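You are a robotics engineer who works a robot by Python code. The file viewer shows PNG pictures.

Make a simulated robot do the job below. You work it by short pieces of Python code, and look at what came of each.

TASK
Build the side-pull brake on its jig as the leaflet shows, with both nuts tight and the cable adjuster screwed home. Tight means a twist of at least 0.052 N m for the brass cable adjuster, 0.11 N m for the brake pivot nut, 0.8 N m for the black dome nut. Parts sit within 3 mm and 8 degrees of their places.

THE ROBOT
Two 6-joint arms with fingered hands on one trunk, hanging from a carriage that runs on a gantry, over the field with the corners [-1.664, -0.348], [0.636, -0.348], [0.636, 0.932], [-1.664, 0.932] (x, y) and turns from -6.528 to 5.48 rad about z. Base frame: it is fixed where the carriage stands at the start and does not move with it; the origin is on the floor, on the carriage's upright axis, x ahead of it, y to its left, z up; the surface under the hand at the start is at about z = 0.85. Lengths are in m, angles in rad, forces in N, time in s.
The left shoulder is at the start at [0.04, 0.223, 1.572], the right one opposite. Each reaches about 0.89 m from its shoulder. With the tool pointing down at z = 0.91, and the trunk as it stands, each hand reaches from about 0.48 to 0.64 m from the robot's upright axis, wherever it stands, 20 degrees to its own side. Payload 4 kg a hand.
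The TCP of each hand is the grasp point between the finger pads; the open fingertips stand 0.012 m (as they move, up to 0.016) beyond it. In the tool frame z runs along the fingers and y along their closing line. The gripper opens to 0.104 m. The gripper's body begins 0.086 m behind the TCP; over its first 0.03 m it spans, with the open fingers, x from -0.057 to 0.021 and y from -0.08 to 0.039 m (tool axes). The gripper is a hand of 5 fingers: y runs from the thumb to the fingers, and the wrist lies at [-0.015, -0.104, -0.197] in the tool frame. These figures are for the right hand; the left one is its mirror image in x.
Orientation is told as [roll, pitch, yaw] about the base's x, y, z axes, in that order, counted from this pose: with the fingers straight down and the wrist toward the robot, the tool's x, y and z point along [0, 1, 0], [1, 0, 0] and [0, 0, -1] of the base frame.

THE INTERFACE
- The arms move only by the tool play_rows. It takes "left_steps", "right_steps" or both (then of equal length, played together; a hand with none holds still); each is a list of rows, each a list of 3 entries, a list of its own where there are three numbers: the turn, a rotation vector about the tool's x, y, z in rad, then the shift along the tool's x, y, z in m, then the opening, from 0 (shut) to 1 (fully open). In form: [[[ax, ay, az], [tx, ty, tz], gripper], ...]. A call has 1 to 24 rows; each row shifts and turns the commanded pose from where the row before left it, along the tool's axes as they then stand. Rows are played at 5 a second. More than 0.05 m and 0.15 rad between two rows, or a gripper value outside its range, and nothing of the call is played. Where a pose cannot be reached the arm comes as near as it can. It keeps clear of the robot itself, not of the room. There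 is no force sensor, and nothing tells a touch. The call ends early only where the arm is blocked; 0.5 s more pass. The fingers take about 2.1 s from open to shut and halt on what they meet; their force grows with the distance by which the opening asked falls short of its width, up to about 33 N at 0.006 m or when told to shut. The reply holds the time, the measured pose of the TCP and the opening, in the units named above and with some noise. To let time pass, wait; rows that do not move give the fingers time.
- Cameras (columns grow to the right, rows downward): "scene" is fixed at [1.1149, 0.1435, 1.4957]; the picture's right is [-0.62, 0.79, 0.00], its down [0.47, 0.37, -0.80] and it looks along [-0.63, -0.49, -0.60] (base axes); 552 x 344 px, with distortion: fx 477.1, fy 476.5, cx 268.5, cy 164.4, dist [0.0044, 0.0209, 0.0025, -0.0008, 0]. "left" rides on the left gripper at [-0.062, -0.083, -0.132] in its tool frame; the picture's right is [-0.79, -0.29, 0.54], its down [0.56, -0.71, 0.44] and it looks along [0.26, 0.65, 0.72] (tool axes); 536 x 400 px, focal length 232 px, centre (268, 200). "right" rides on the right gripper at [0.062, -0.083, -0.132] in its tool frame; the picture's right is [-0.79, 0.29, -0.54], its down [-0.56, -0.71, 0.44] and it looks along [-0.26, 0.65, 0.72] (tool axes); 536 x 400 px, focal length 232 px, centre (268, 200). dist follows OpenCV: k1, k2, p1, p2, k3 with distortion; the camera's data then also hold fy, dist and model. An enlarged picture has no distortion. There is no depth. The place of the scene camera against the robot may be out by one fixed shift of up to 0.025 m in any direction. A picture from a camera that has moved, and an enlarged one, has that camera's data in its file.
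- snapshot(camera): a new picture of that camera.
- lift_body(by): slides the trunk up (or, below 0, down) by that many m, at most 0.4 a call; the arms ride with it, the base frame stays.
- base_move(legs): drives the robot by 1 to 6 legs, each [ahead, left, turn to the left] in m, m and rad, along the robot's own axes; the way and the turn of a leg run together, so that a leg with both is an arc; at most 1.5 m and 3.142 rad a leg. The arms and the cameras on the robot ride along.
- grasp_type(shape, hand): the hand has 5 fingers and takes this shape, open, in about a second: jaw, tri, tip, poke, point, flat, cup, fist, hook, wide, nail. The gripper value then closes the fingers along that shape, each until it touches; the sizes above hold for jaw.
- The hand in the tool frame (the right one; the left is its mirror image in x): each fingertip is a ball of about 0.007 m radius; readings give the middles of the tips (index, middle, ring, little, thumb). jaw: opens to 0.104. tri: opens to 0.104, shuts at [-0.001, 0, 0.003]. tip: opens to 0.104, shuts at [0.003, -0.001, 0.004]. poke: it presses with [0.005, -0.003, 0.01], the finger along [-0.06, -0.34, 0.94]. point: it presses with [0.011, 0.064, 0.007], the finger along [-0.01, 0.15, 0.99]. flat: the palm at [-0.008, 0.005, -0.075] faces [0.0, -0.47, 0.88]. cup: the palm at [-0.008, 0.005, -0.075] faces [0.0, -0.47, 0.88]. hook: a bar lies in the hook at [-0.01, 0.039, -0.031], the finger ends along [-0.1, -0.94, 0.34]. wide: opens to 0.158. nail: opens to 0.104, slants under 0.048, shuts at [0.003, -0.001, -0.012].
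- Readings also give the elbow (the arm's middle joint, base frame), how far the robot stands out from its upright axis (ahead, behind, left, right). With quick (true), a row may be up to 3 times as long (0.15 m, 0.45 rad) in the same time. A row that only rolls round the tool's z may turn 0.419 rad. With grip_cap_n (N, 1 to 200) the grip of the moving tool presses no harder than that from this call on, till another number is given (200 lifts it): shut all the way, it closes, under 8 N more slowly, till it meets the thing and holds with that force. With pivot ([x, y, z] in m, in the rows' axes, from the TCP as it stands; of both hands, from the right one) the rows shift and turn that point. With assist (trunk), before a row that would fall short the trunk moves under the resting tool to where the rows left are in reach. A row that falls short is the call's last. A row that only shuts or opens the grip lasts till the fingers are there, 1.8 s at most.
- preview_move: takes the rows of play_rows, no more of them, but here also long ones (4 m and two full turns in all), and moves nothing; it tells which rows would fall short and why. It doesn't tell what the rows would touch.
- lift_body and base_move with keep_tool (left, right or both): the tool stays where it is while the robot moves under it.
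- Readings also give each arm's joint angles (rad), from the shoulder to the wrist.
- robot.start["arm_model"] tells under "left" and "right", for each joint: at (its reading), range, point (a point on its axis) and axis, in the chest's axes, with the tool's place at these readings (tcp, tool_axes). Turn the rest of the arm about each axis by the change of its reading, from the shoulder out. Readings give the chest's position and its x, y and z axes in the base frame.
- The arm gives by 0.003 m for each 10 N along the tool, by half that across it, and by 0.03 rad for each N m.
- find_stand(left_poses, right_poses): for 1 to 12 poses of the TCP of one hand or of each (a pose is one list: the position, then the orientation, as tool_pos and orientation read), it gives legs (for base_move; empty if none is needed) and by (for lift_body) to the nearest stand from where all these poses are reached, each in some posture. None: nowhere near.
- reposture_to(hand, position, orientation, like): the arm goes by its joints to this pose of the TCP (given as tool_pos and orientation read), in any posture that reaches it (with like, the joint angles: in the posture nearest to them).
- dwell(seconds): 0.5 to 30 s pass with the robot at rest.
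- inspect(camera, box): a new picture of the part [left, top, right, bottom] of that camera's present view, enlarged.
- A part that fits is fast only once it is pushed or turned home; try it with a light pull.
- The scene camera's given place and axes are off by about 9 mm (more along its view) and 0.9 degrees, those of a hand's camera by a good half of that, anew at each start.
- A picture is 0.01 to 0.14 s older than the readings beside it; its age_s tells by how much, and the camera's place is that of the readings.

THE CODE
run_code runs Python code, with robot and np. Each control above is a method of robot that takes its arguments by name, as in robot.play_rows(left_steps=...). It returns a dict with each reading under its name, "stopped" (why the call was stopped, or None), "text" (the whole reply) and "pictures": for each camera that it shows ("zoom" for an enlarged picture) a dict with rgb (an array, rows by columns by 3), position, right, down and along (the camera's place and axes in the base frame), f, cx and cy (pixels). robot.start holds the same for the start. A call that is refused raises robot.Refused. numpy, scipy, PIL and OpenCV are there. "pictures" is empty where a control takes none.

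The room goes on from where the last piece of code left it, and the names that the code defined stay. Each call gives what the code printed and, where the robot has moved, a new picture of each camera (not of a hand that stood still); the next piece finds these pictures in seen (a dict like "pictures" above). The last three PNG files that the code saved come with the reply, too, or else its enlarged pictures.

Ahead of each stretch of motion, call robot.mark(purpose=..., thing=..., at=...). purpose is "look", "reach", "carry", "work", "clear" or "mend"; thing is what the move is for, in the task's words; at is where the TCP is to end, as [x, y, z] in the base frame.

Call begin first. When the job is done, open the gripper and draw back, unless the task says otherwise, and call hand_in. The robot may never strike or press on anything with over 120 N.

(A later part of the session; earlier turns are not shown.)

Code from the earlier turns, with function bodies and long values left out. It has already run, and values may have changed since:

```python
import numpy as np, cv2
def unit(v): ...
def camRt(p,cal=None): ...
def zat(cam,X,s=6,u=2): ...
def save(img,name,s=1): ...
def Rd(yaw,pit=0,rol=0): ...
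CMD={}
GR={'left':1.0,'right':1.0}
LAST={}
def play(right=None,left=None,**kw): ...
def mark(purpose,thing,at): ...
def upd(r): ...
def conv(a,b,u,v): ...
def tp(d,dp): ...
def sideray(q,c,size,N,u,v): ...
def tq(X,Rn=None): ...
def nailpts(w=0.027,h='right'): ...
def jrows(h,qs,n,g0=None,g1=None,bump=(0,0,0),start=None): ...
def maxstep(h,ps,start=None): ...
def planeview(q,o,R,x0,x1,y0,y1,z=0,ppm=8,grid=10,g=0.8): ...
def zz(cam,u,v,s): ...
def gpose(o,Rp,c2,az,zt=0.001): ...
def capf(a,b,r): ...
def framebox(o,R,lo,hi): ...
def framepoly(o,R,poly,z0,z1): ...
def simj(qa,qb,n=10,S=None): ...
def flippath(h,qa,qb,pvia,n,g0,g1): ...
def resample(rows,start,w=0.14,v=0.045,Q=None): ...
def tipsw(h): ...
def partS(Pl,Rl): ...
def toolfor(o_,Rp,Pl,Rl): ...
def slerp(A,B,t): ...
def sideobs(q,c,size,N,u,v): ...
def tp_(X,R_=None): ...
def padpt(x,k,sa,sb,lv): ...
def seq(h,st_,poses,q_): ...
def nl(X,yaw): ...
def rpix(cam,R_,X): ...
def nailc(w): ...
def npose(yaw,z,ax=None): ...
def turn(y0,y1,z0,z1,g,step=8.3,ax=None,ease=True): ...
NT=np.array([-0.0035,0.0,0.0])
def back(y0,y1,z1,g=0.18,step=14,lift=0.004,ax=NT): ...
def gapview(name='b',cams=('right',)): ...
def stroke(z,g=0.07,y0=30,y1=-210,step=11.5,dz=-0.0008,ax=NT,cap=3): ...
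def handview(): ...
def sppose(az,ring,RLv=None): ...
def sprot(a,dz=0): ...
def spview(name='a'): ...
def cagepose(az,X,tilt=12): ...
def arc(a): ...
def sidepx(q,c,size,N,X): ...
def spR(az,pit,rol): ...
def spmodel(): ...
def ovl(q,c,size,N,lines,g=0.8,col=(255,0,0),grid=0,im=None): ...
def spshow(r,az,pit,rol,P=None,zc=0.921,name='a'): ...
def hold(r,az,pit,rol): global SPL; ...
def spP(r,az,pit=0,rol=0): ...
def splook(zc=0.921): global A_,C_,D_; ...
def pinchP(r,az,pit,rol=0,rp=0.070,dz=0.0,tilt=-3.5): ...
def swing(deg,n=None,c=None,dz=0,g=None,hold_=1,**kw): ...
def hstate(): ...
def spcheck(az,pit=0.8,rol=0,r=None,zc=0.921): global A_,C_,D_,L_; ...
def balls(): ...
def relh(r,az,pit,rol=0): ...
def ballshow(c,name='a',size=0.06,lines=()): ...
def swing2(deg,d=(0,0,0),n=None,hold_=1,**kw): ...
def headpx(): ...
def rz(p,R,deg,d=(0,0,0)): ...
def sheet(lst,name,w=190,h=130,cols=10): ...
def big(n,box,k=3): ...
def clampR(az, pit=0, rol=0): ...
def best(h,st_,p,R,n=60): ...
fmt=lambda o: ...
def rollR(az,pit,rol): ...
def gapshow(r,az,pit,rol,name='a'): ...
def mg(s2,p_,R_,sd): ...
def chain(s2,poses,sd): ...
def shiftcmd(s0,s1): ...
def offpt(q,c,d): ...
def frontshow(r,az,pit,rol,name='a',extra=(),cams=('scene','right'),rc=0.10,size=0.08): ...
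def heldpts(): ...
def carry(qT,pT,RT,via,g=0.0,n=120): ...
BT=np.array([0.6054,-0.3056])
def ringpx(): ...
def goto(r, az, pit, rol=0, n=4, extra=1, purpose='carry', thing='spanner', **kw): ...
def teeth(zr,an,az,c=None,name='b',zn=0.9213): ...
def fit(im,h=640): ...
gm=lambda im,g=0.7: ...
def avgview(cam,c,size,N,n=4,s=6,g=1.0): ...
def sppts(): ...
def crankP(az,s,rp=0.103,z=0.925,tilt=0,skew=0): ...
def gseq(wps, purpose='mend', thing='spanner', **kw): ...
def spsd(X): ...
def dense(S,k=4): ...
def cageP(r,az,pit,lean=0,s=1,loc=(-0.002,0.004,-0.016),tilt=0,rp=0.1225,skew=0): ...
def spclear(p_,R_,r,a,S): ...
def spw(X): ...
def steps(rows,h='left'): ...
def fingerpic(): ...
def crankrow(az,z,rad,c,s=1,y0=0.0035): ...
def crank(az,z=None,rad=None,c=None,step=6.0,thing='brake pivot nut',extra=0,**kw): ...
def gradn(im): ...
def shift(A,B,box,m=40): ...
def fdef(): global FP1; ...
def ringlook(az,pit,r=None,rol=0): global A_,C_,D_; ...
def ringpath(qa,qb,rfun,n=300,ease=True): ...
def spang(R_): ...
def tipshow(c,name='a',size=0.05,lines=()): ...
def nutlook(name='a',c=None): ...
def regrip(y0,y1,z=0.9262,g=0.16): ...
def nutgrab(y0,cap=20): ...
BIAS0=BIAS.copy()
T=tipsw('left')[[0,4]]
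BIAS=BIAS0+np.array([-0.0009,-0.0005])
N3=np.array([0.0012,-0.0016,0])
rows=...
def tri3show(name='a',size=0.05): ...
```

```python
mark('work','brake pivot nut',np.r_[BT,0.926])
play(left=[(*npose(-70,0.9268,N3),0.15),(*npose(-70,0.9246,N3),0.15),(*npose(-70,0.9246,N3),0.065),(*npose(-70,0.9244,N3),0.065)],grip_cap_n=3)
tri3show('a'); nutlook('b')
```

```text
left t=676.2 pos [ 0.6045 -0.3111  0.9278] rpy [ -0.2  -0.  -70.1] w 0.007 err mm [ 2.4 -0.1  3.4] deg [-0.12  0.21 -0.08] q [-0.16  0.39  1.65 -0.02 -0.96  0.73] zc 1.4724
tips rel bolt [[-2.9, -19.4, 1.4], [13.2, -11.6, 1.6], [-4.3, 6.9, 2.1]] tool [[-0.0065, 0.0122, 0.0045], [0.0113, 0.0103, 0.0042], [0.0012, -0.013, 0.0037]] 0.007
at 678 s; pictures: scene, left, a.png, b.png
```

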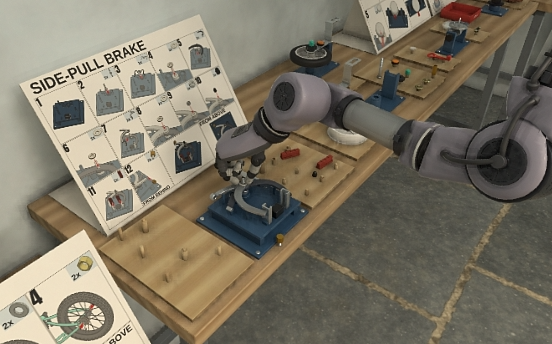

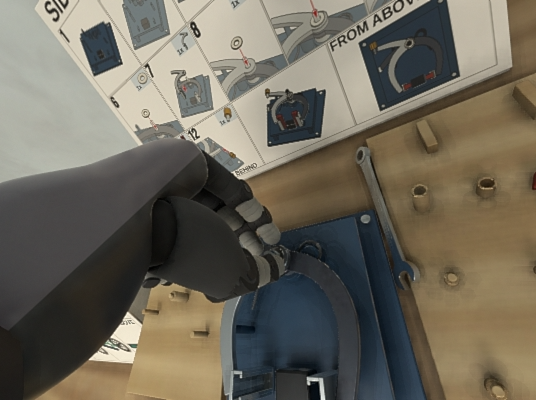

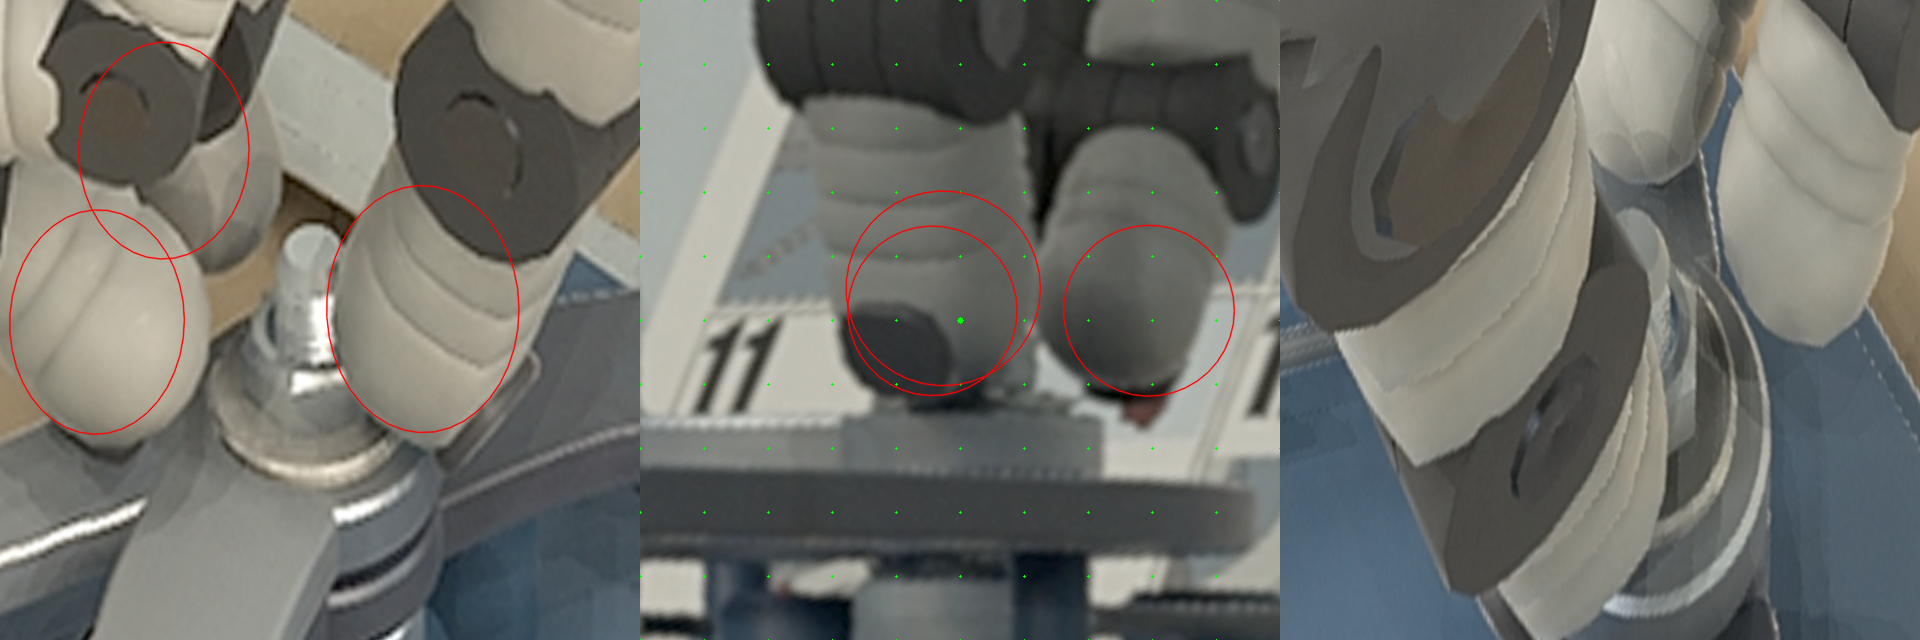

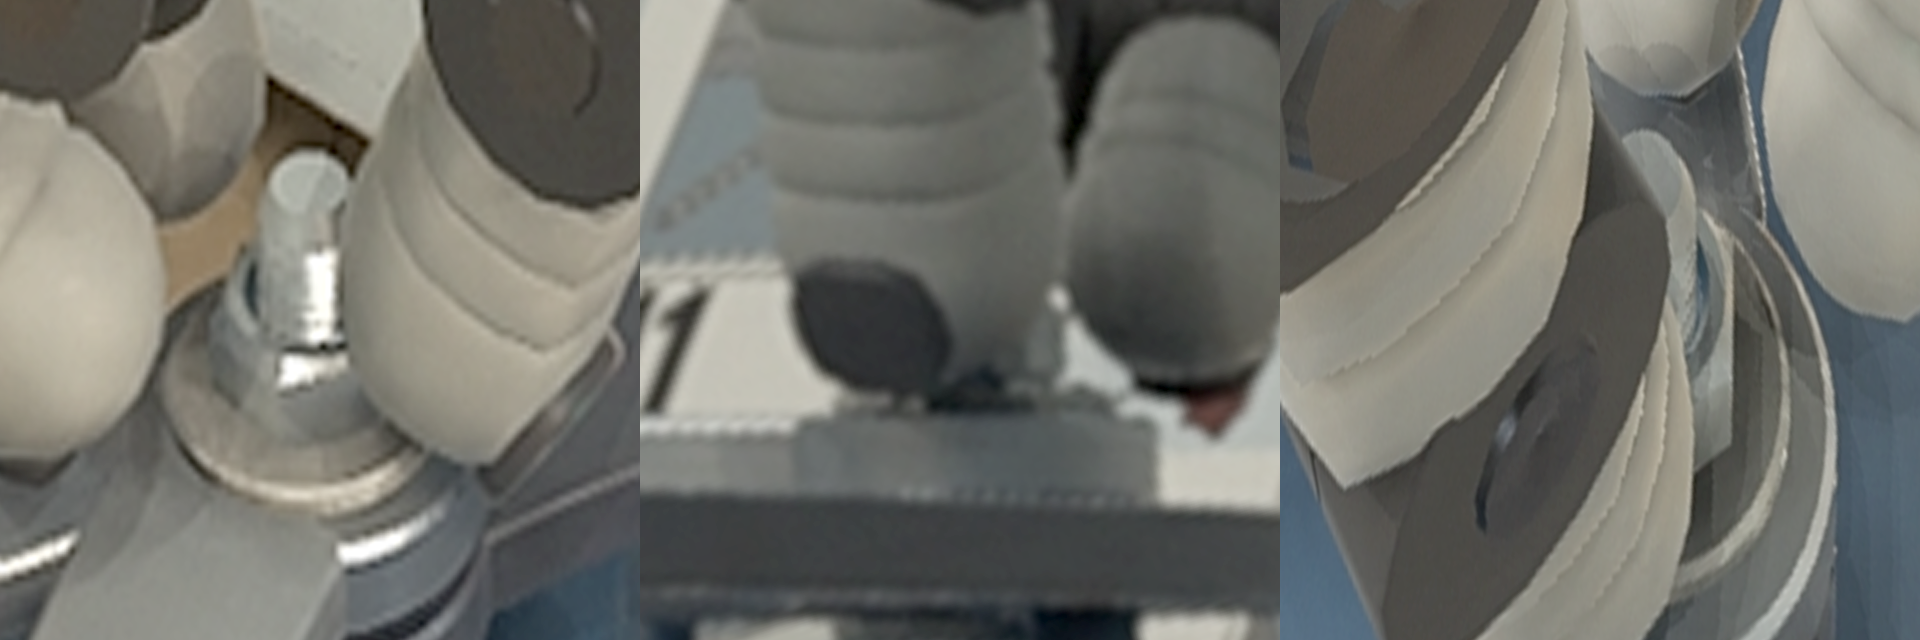

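```python
BIAS=BIAS+np.array([-0.0010,0.0030])
play(left=[(*npose(-70,0.9244,N3),0.065),(*npose(-70,0.9240,N3),0.03),(*npose(-70,0.9240,N3),0.03)],grip_cap_n=5)
tri3show('a'); nutlook('b')
```

```text
left t=679.6 pos [ 0.6028 -0.3076  0.9265] rpy [ -0.2  -0.2 -70.1] w 0.0073 err mm [1.7 0.5 2.5] deg [-0.3   0.15 -0.09] q [-0.17  0.39  1.66 -0.03 -0.96  0.73] zc 1.4723
tips rel bolt [[-5.7, -12.2, 2.0], [11.5, -7.8, 0.3], [-5.0, 6.9, 0.8]] tool [[-0.0064, 0.0086, 0.0026], [0.0113, 0.0103, 0.0042], [0.0008, -0.0091, 0.0037]] 0.0073
at 680 s; pictures: scene, a.png, b.png
```

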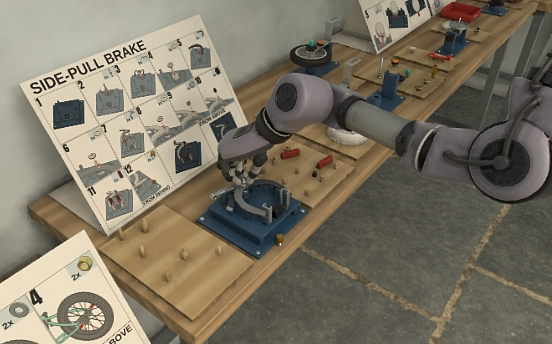

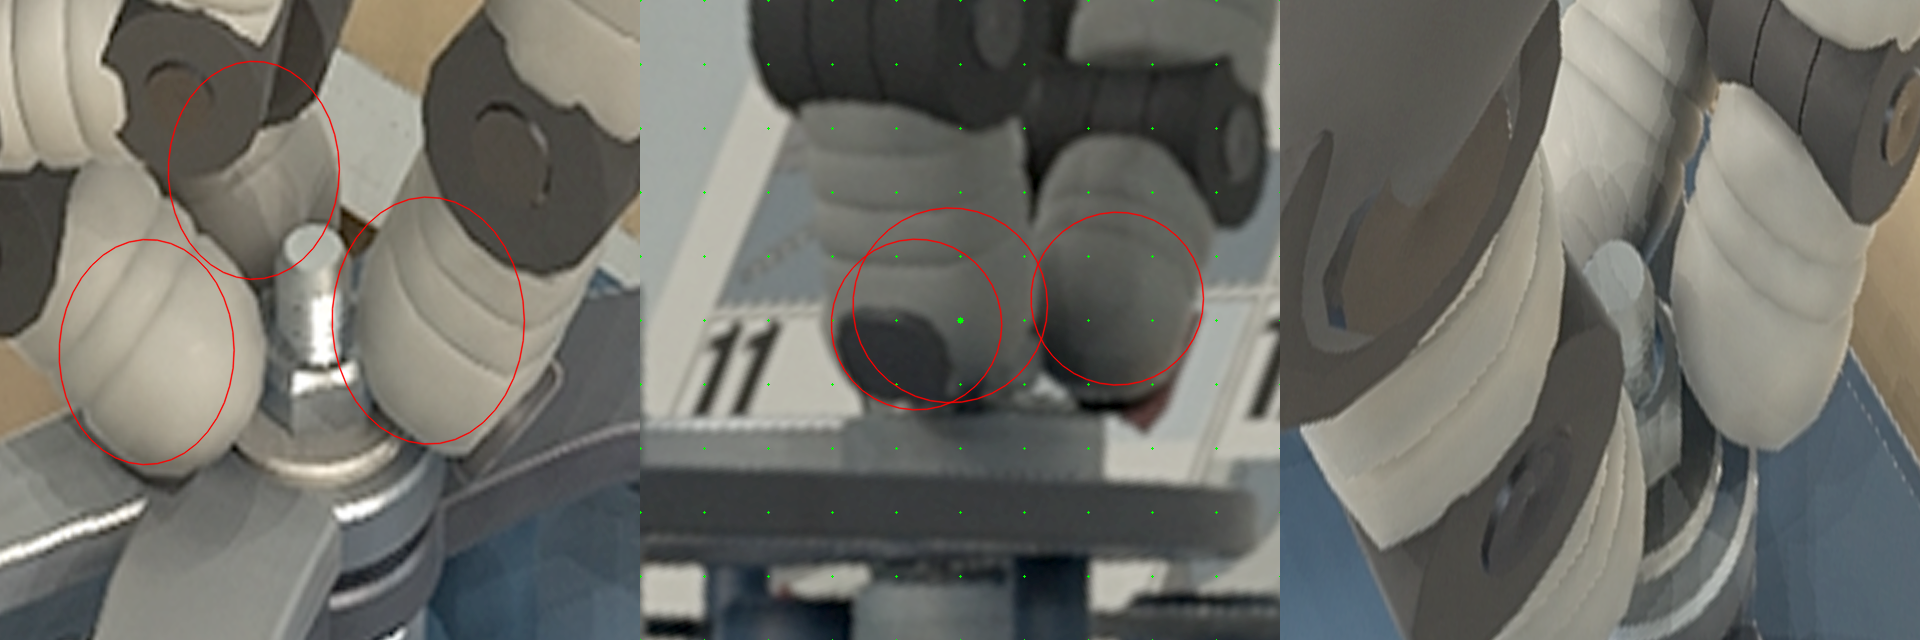

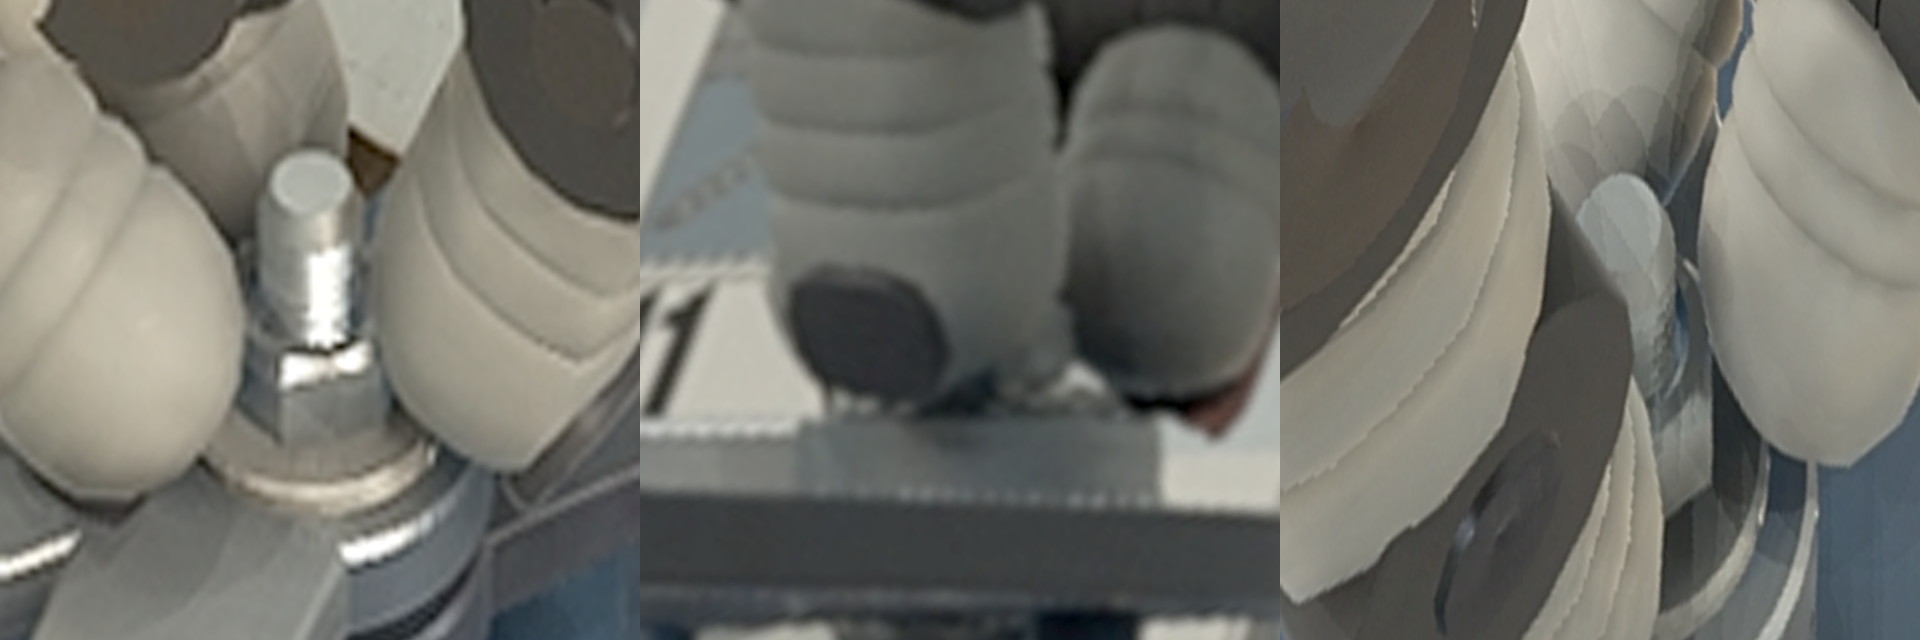

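```python
rows=[(*npose(-70,0.9222,N3),0.0)]+turn(-70,-100,0.9215,0.9205,0.0,step=7,ax=N3)
play(left=rows,grip_cap_n=30)
nutlook('b')
T=tipsw('left')[[0,1,4]];print(((T-np.r_[BT,0.922])*1000).round(1),LAST['left_width'],[LAST['left_fingertips'][i] for i in (0,1,4)])
```

```text
left t=681.6 pos [ 0.5968 -0.2994  0.9243] rpy [ -0.3  -0.1 -99.5] w 0.0 err mm [-3.4  8.1  3.8] deg [-0.02  0.36  0.52] q [-0.22  0.55  1.69  0.46 -0.8   0.14] zc 1.4731
[[-12.9  12.9   4.7]
 [  2.4  14.9   8.1]
 [-10.2  -3.    5.2]] 0.0 [[-0.0054, -0.0058, -0.0025], [0.0094, -0.0103, -0.0059], [-0.0001, 0.0094, -0.003]]
at 682 s; pictures: scene, left, b.png
```

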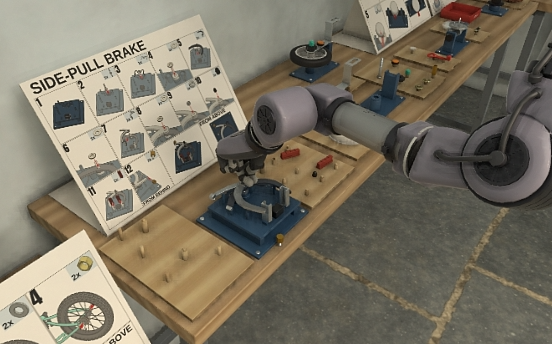

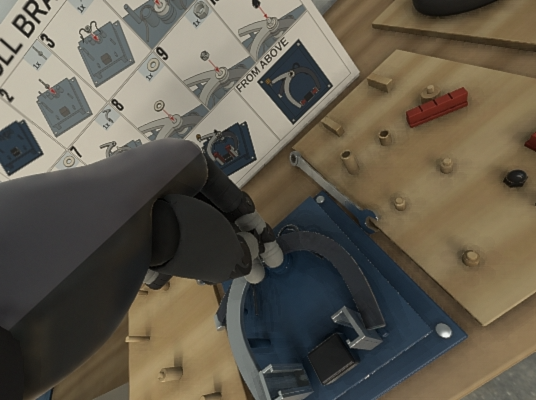

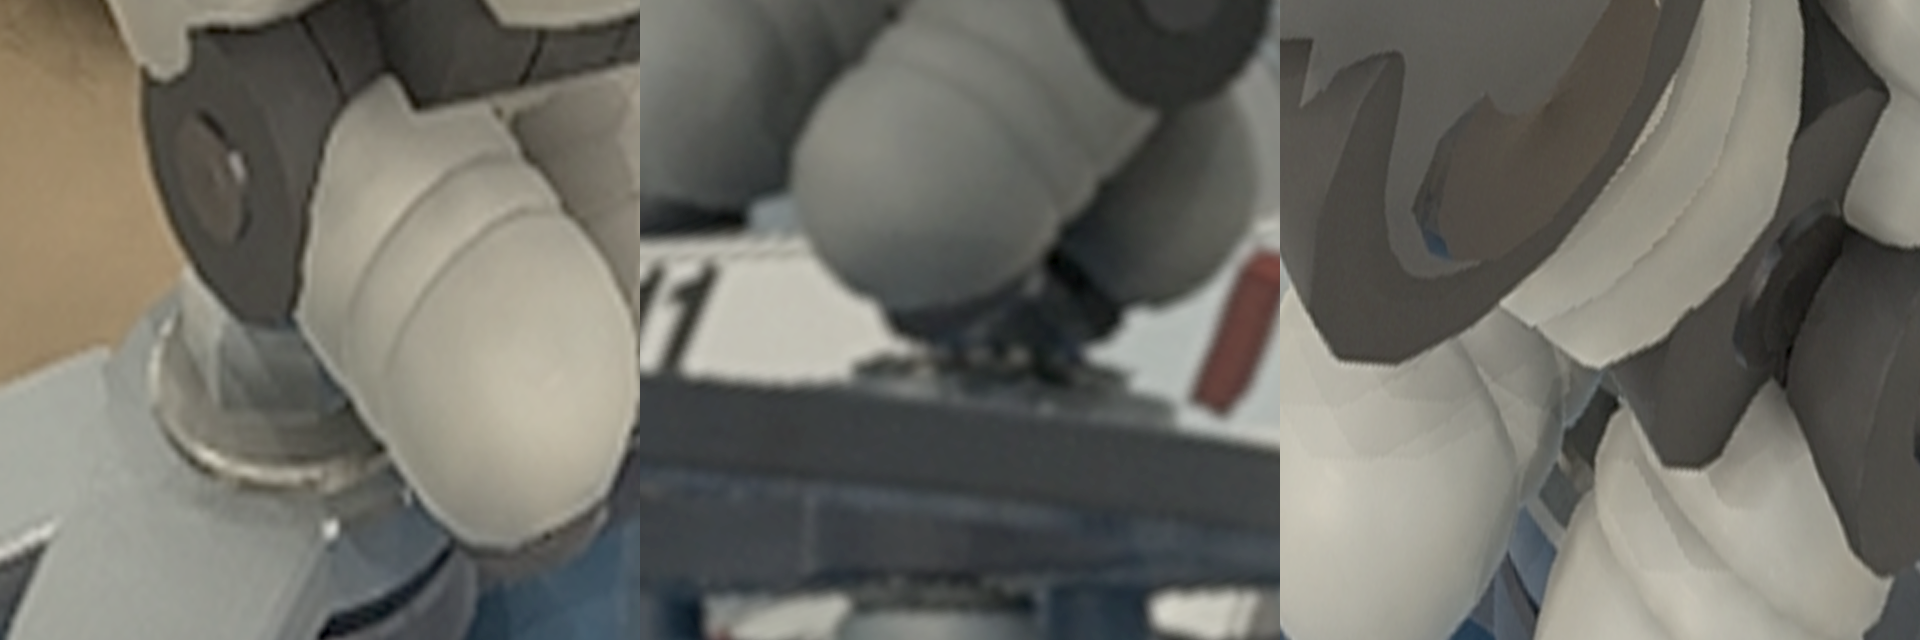

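```python
mark('mend','brake pivot nut',np.r_[BT,0.945])
R_=Rd(-100); p0=np.array([0.5965,-0.2995,0.9245])
rows=[(p0,R_,0.0),(p0+[-0.001,0.002,0.005],R_,0.05),(p0+[-0.001,0.002,0.012],R_,0.12),(p0+[0.0,0.0,0.018],R_,0.22),(p0+[0.002,-0.003,0.021],R_,0.3)]
play(left=rows,grip_cap_n=1)
nutlook('b')
print([LAST['left_fingertips'][i] for i in (0,1,4)])
```

```text
left t=683.4 pos [ 0.6007 -0.2998  0.9492] rpy [  0.   -0.3 -99.6] w 0.0114 err mm [2.2 2.7 3.7] deg [-0.28 -0.    0.4 ] q [-0.25  0.6   1.77  0.46 -0.84  0.2 ] zc 1.4726
[[-0.0046, -0.0054, -0.0038], [0.0096, -0.0009, -0.0062], [-0.0011, 0.0079, -0.0062]]
at 686 s; pictures: scene, left, b.png
```

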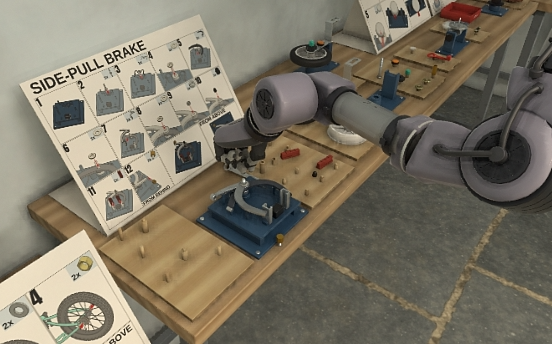

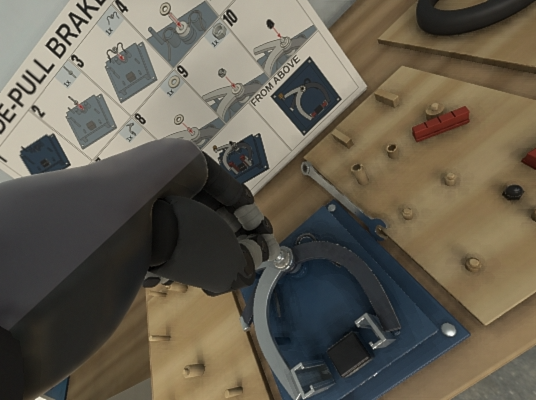

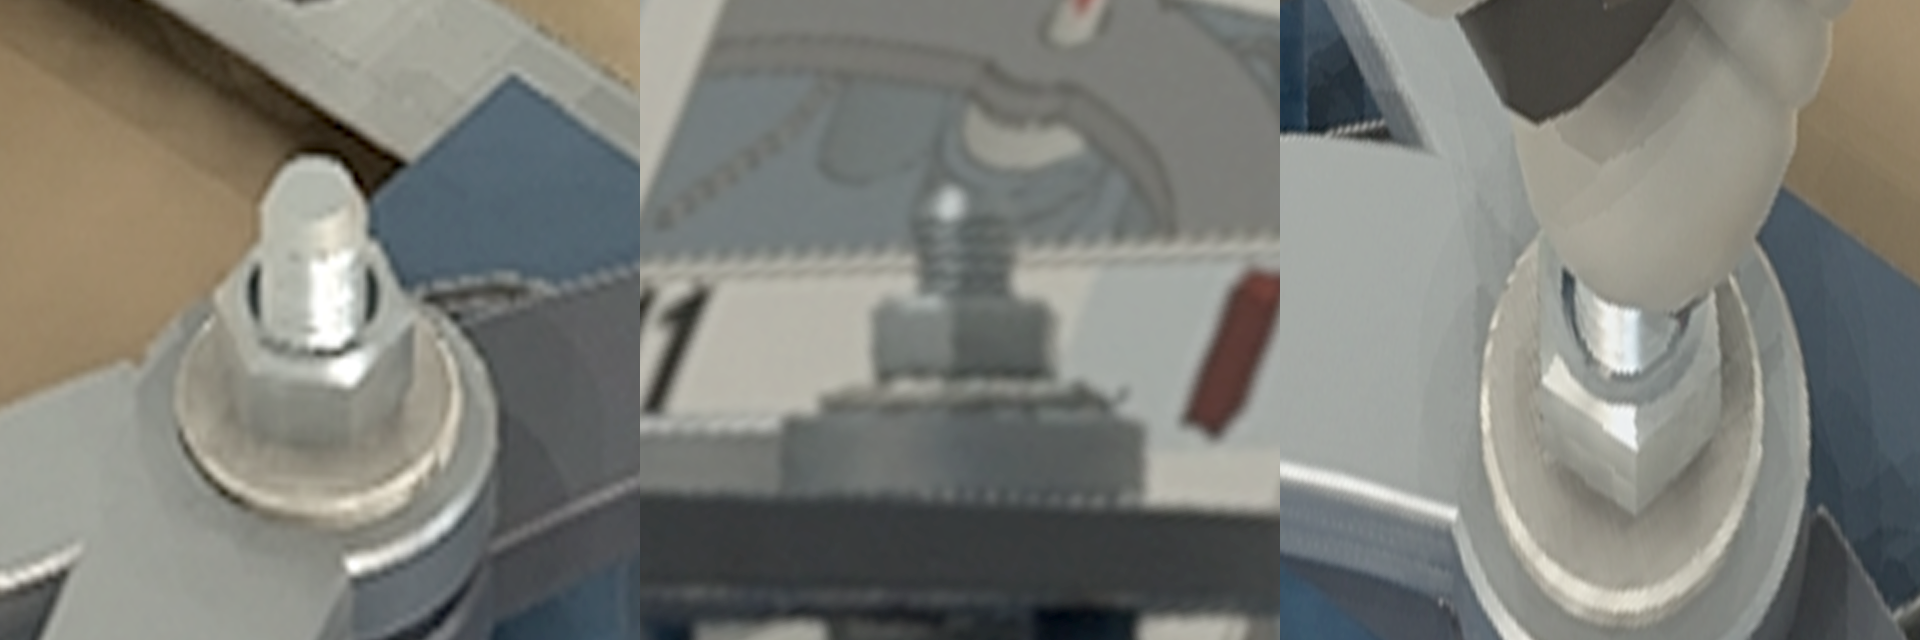

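```python
BIAS=BIAS0+np.array([-0.0009,-0.0006])
upd(robot.grasp_type(shape='tip',hand='left')); GR['left']=1.0
print([LAST['left_fingertips'][i] for i in (0,1,4)])
p0=CMD['left'][0].copy(); n=10; rows=[]
for i in range(1,n+1):
    a=i/n; yw=-100+20*min(1,a*1.3); p1,R_=npose(yw,0.9455-(0.9455-0.9262)*a**2,NT)
    p1[:2]+=(p0[:2]-npose(-100,0,NT)[0][:2])*max(0,1-2*a)
    rows.append((p1,R_,1-(1-0.16)*min(1,a*1.1)))
play(left=rows+[rows[-1]],grip_cap_n=200)
tipshow(np.r_[BT,0.922],'a')
```

```text
[[-0.0049, -0.0074, -0.0015], [0.0094, -0.0031, -0.045], [-0.0011, 0.0055, -0.0032]]
left t=691.9 pos [ 0.6075 -0.3077  0.9298] rpy [ -0.2   0.  -79.9] w 0.0177 err mm [1.4 0.9 3.6] deg [0.   0.18 0.05] q [-0.2   0.46  1.68  0.13 -0.9   0.55] zc 1.4727
tips rel bolt [[-2.9, 1.8, 10.5], [4.2, -9.0, 12.7]] tool [[-0.0043, -0.0047, -0.0027], [0.0008, 0.0071, -0.0049]] 0.0177
at 692 s; pictures: scene, left, a.png
```

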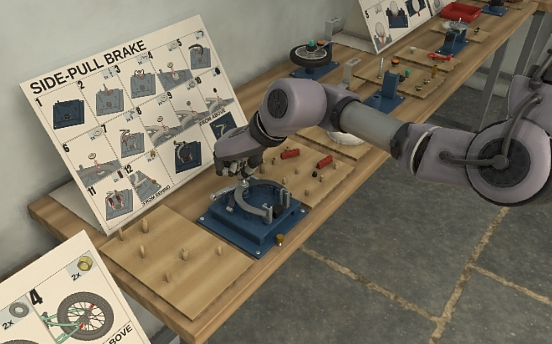

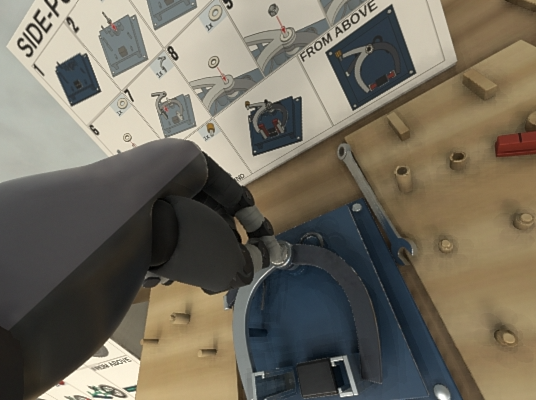

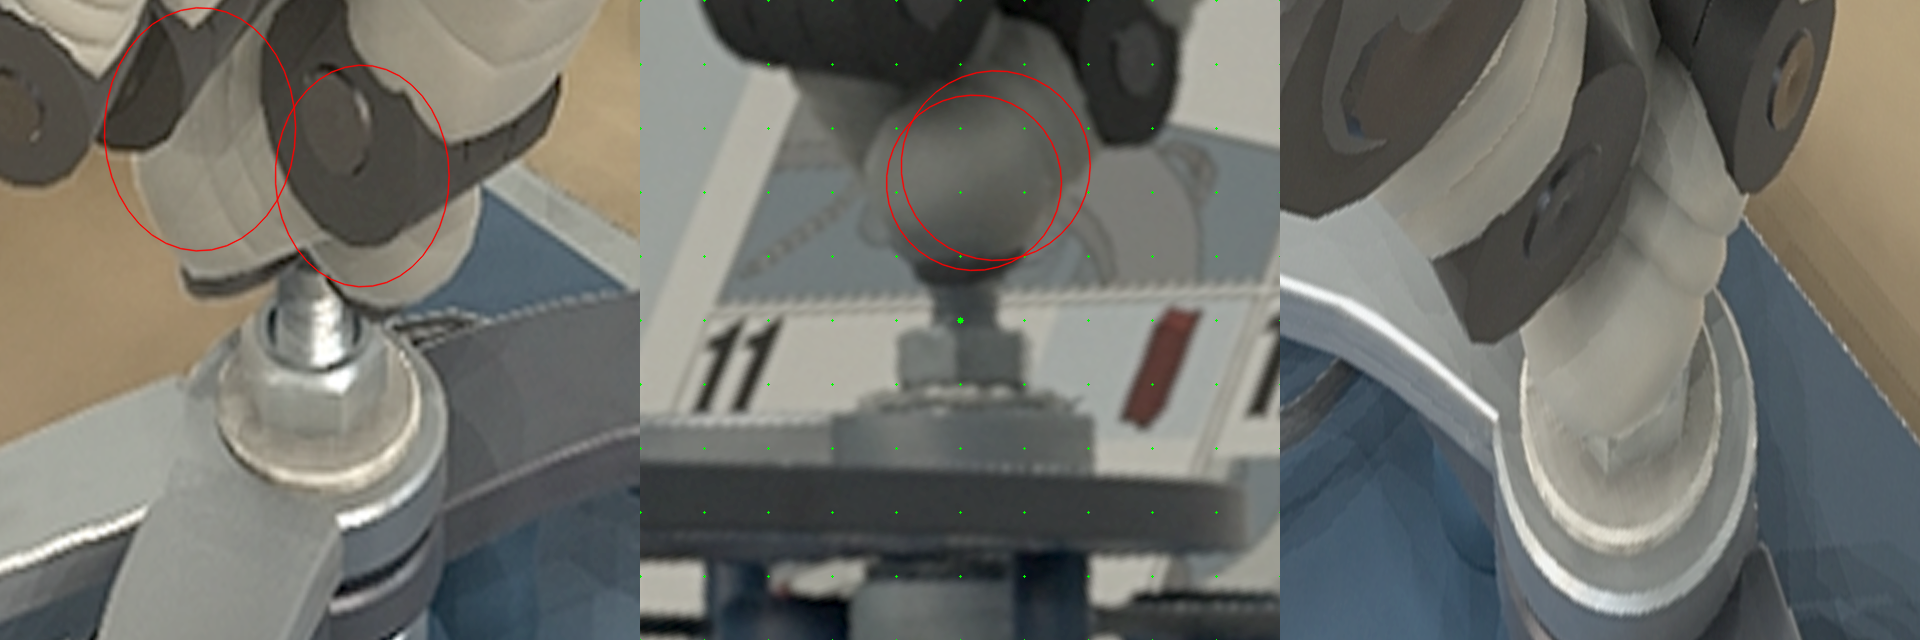

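```python
mark('mend','brake pivot nut',np.r_[BT,0.945])
play(left=[(*npose(-80,z_,NT),0.16) for z_ in (0.932,0.940,0.945)])
upd(robot.grasp_type(shape='fist',hand='left')); GR['left']=1.0
print(LAST['left_fingertips'])
```

```text
left t=692.8 pos [ 0.6066 -0.3079  0.9473] rpy [ -0.1   0.2 -79.9] w 0.018 err mm [0.5 0.7 2.3] deg [0.14 0.16 0.06] q [-0.21  0.49  1.74  0.15 -0.94  0.57] zc 1.4726
[[-0.0063, 0.0011, -0.0178], [0.0099, -0.0096, -0.0372], [0.0261, -0.0107, -0.0565], [0.042, -0.0103, -0.0624], [-0.004, 0.0175, -0.0123]]
at 694 s; pictures: scene, left
```

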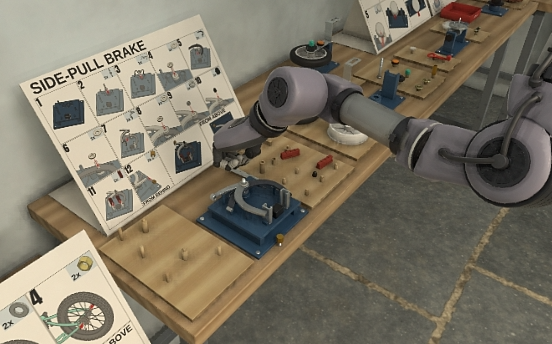

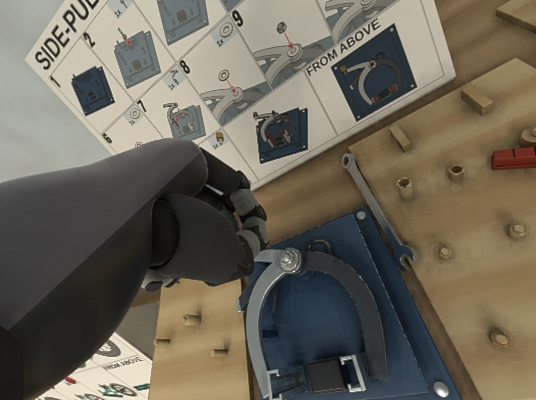

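```python
upd(robot.dwell(seconds=0.8)); print(LAST['left_fingertips'],LAST['left_width'])
c=np.r_[BT,0.965]
save(np.hstack([ovl(zat(cam,c,3.5,2),c,0.1,640,[],g=0.7,grid=0) for cam in ('scene','right')]),'a')
```

```text
[[-0.0051, 0.0, -0.0167], [0.0099, -0.0096, -0.0372], [0.0254, -0.0111, -0.0626], [0.0425, -0.0116, -0.0668], [-0.004, 0.0168, -0.0119]] 0.0001
at 695 s; pictures: scene, a.png
```

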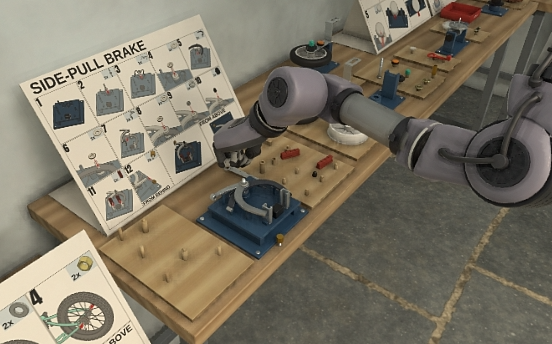

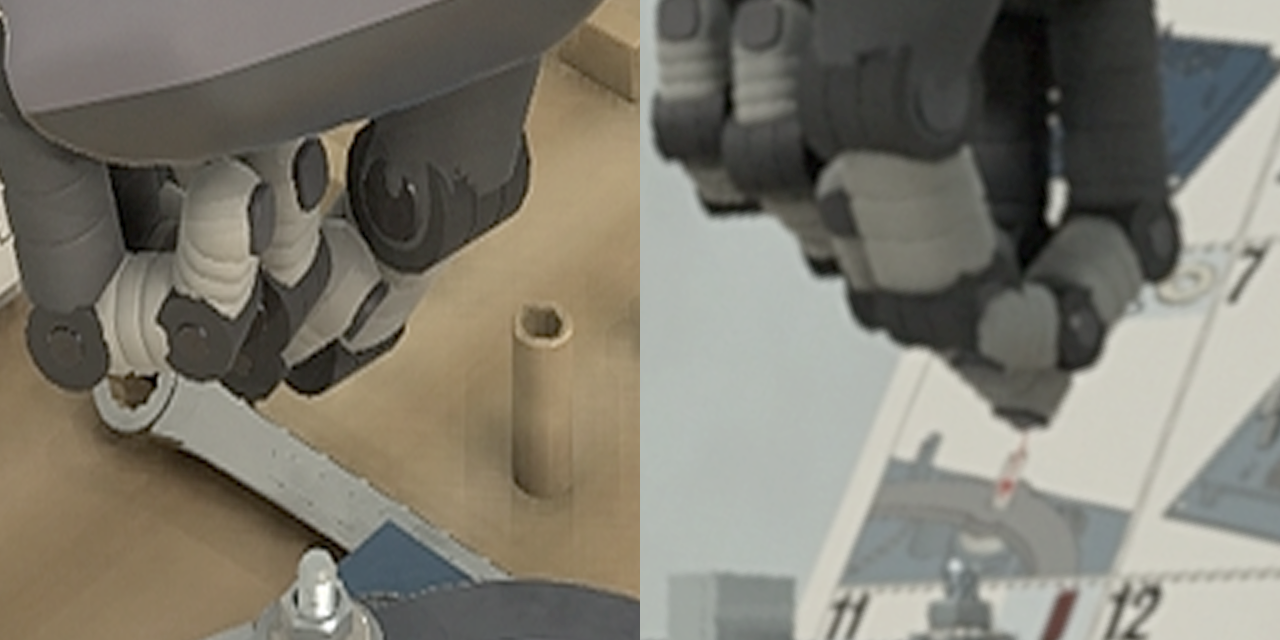

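```python
upd(robot.grasp_type(shape='tip',hand='left')); GR['left']=1.0
print(LAST['left_fingertips'],LAST['left_width'])
```

```text
[[-0.005, -0.0059, -0.0011], [0.0108, -0.0037, -0.0478], [0.0259, -0.0068, -0.0555], [0.0414, -0.0102, -0.0618], [0.0003, 0.0057, -0.0015]] 0.0015
at 696 s; pictures: scene
```

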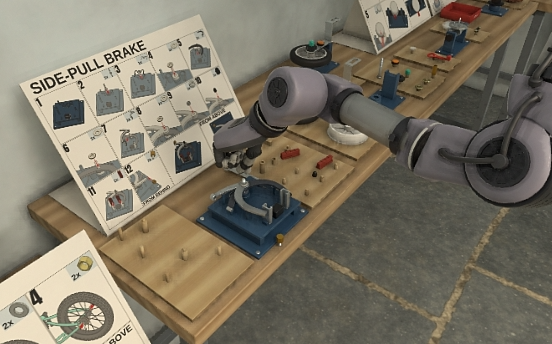

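```python
upd(robot.grasp_type(shape='hook',hand='left')); GR['left']=1.0
print(LAST['left_fingertips'],LAST['left_width'])
```

```text
[[-0.0084, 0.0346, -0.0147], [0.0099, 0.0387, -0.0089], [0.0294, 0.0316, -0.0152], [0.0482, 0.0253, -0.0293], [-0.0492, 0.0487, -0.042]] 0.0398
at 700 s; pictures: scene, left
```

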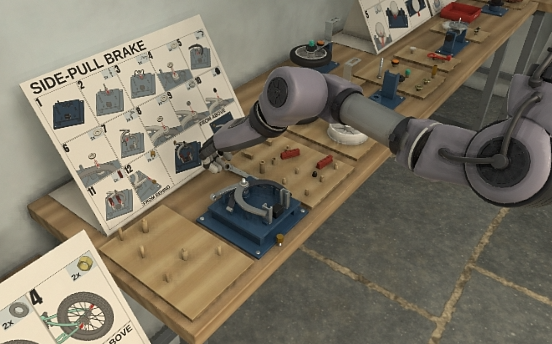

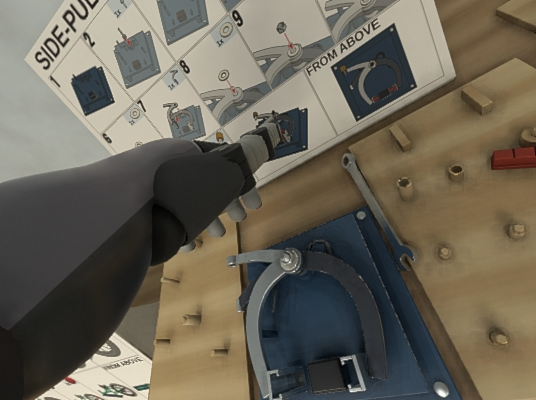

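```python
upd(robot.grasp_type(shape='tip',hand='left')); GR['left']=1.0
print([LAST['left_fingertips'][i] for i in (0,1,4)])
assert LAST['left_fingertips'][0][1]>0.04
mark('reach','brake pivot nut',np.r_[BT,0.926])
n=10; rows=[(*npose(-80,0.945-(0.945-0.9262)*(i/n)**2,NT),1-(1-0.16)*min(1,i/n*1.1)) for i in range(1,n+1)]
play(left=rows+[rows[-1]],grip_cap_n=200)
tipshow(np.r_[BT,0.922],'a')
```

```text
[[-0.0112, 0.0561, 0.0039], [0.0099, -0.0022, -0.0433], [-0.0046, -0.053, 0.0032]]
left t=707.0 pos [ 0.6078 -0.3071  0.9295] rpy [ -0.1   0.1 -79.9] w 0.0162 err mm [1.6 1.5 3.3] deg [0.09 0.16 0.1 ] q [-0.2   0.46  1.68  0.14 -0.9   0.55] zc 1.4726
tips rel bolt [[-2.5, -16.0, 4.0], [-1.1, 12.1, 4.4]] tool [[-0.0073, 0.0134, 0.0035], [-0.001, -0.014, 0.0031]] 0.0162
at 707 s; pictures: scene, left, a.png
```

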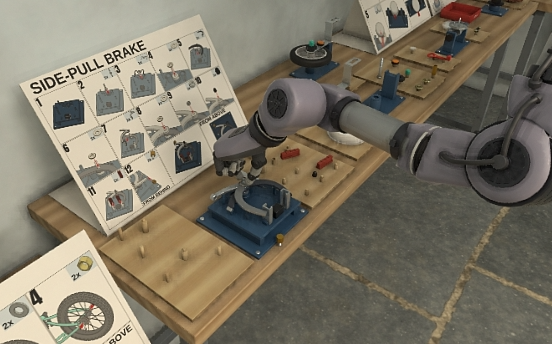

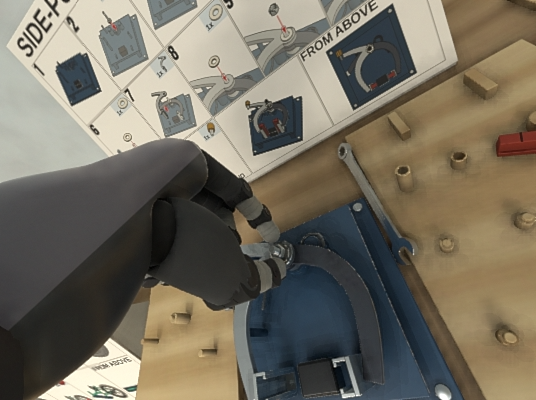

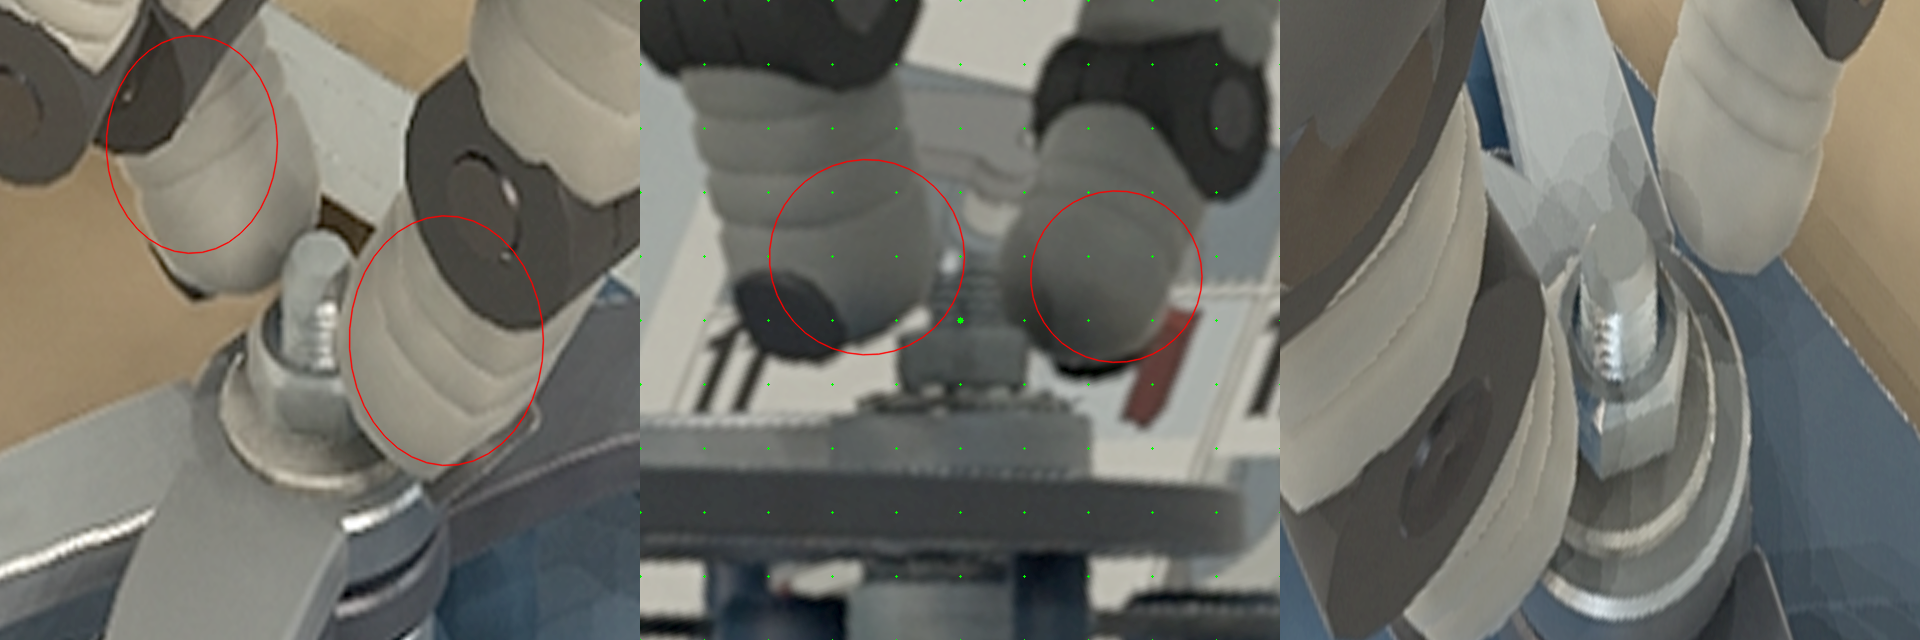

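```python
mark('work','brake pivot nut',np.r_[BT,0.926])
play(left=[(*npose(-80,0.9238,NT),0.16),(*npose(-80,0.9238,NT),0.16),(*npose(-80,0.9238,NT),0.075),(*npose(-80,0.9236,NT),0.075)],grip_cap_n=3)
tipshow(np.r_[BT,0.922],'a'); nutlook('b')
```

```text
left t=708.8 pos [ 0.6077 -0.3065  0.9269] rpy [ -0.1   0.1 -79.9] w 0.0079 err mm [1.5 2.1 3.3] deg [0.03 0.15 0.07] q [-0.19  0.46  1.67  0.13 -0.89  0.55] zc 1.4727
tips rel bolt [[-3.2, -8.2, 1.4], [1.2, 7.3, 2.8]] tool [[-0.0066, 0.0062, 0.0035], [0.0004, -0.0083, 0.0021]] 0.0079
at 709 s; pictures: scene, left, a.png, b.png
```

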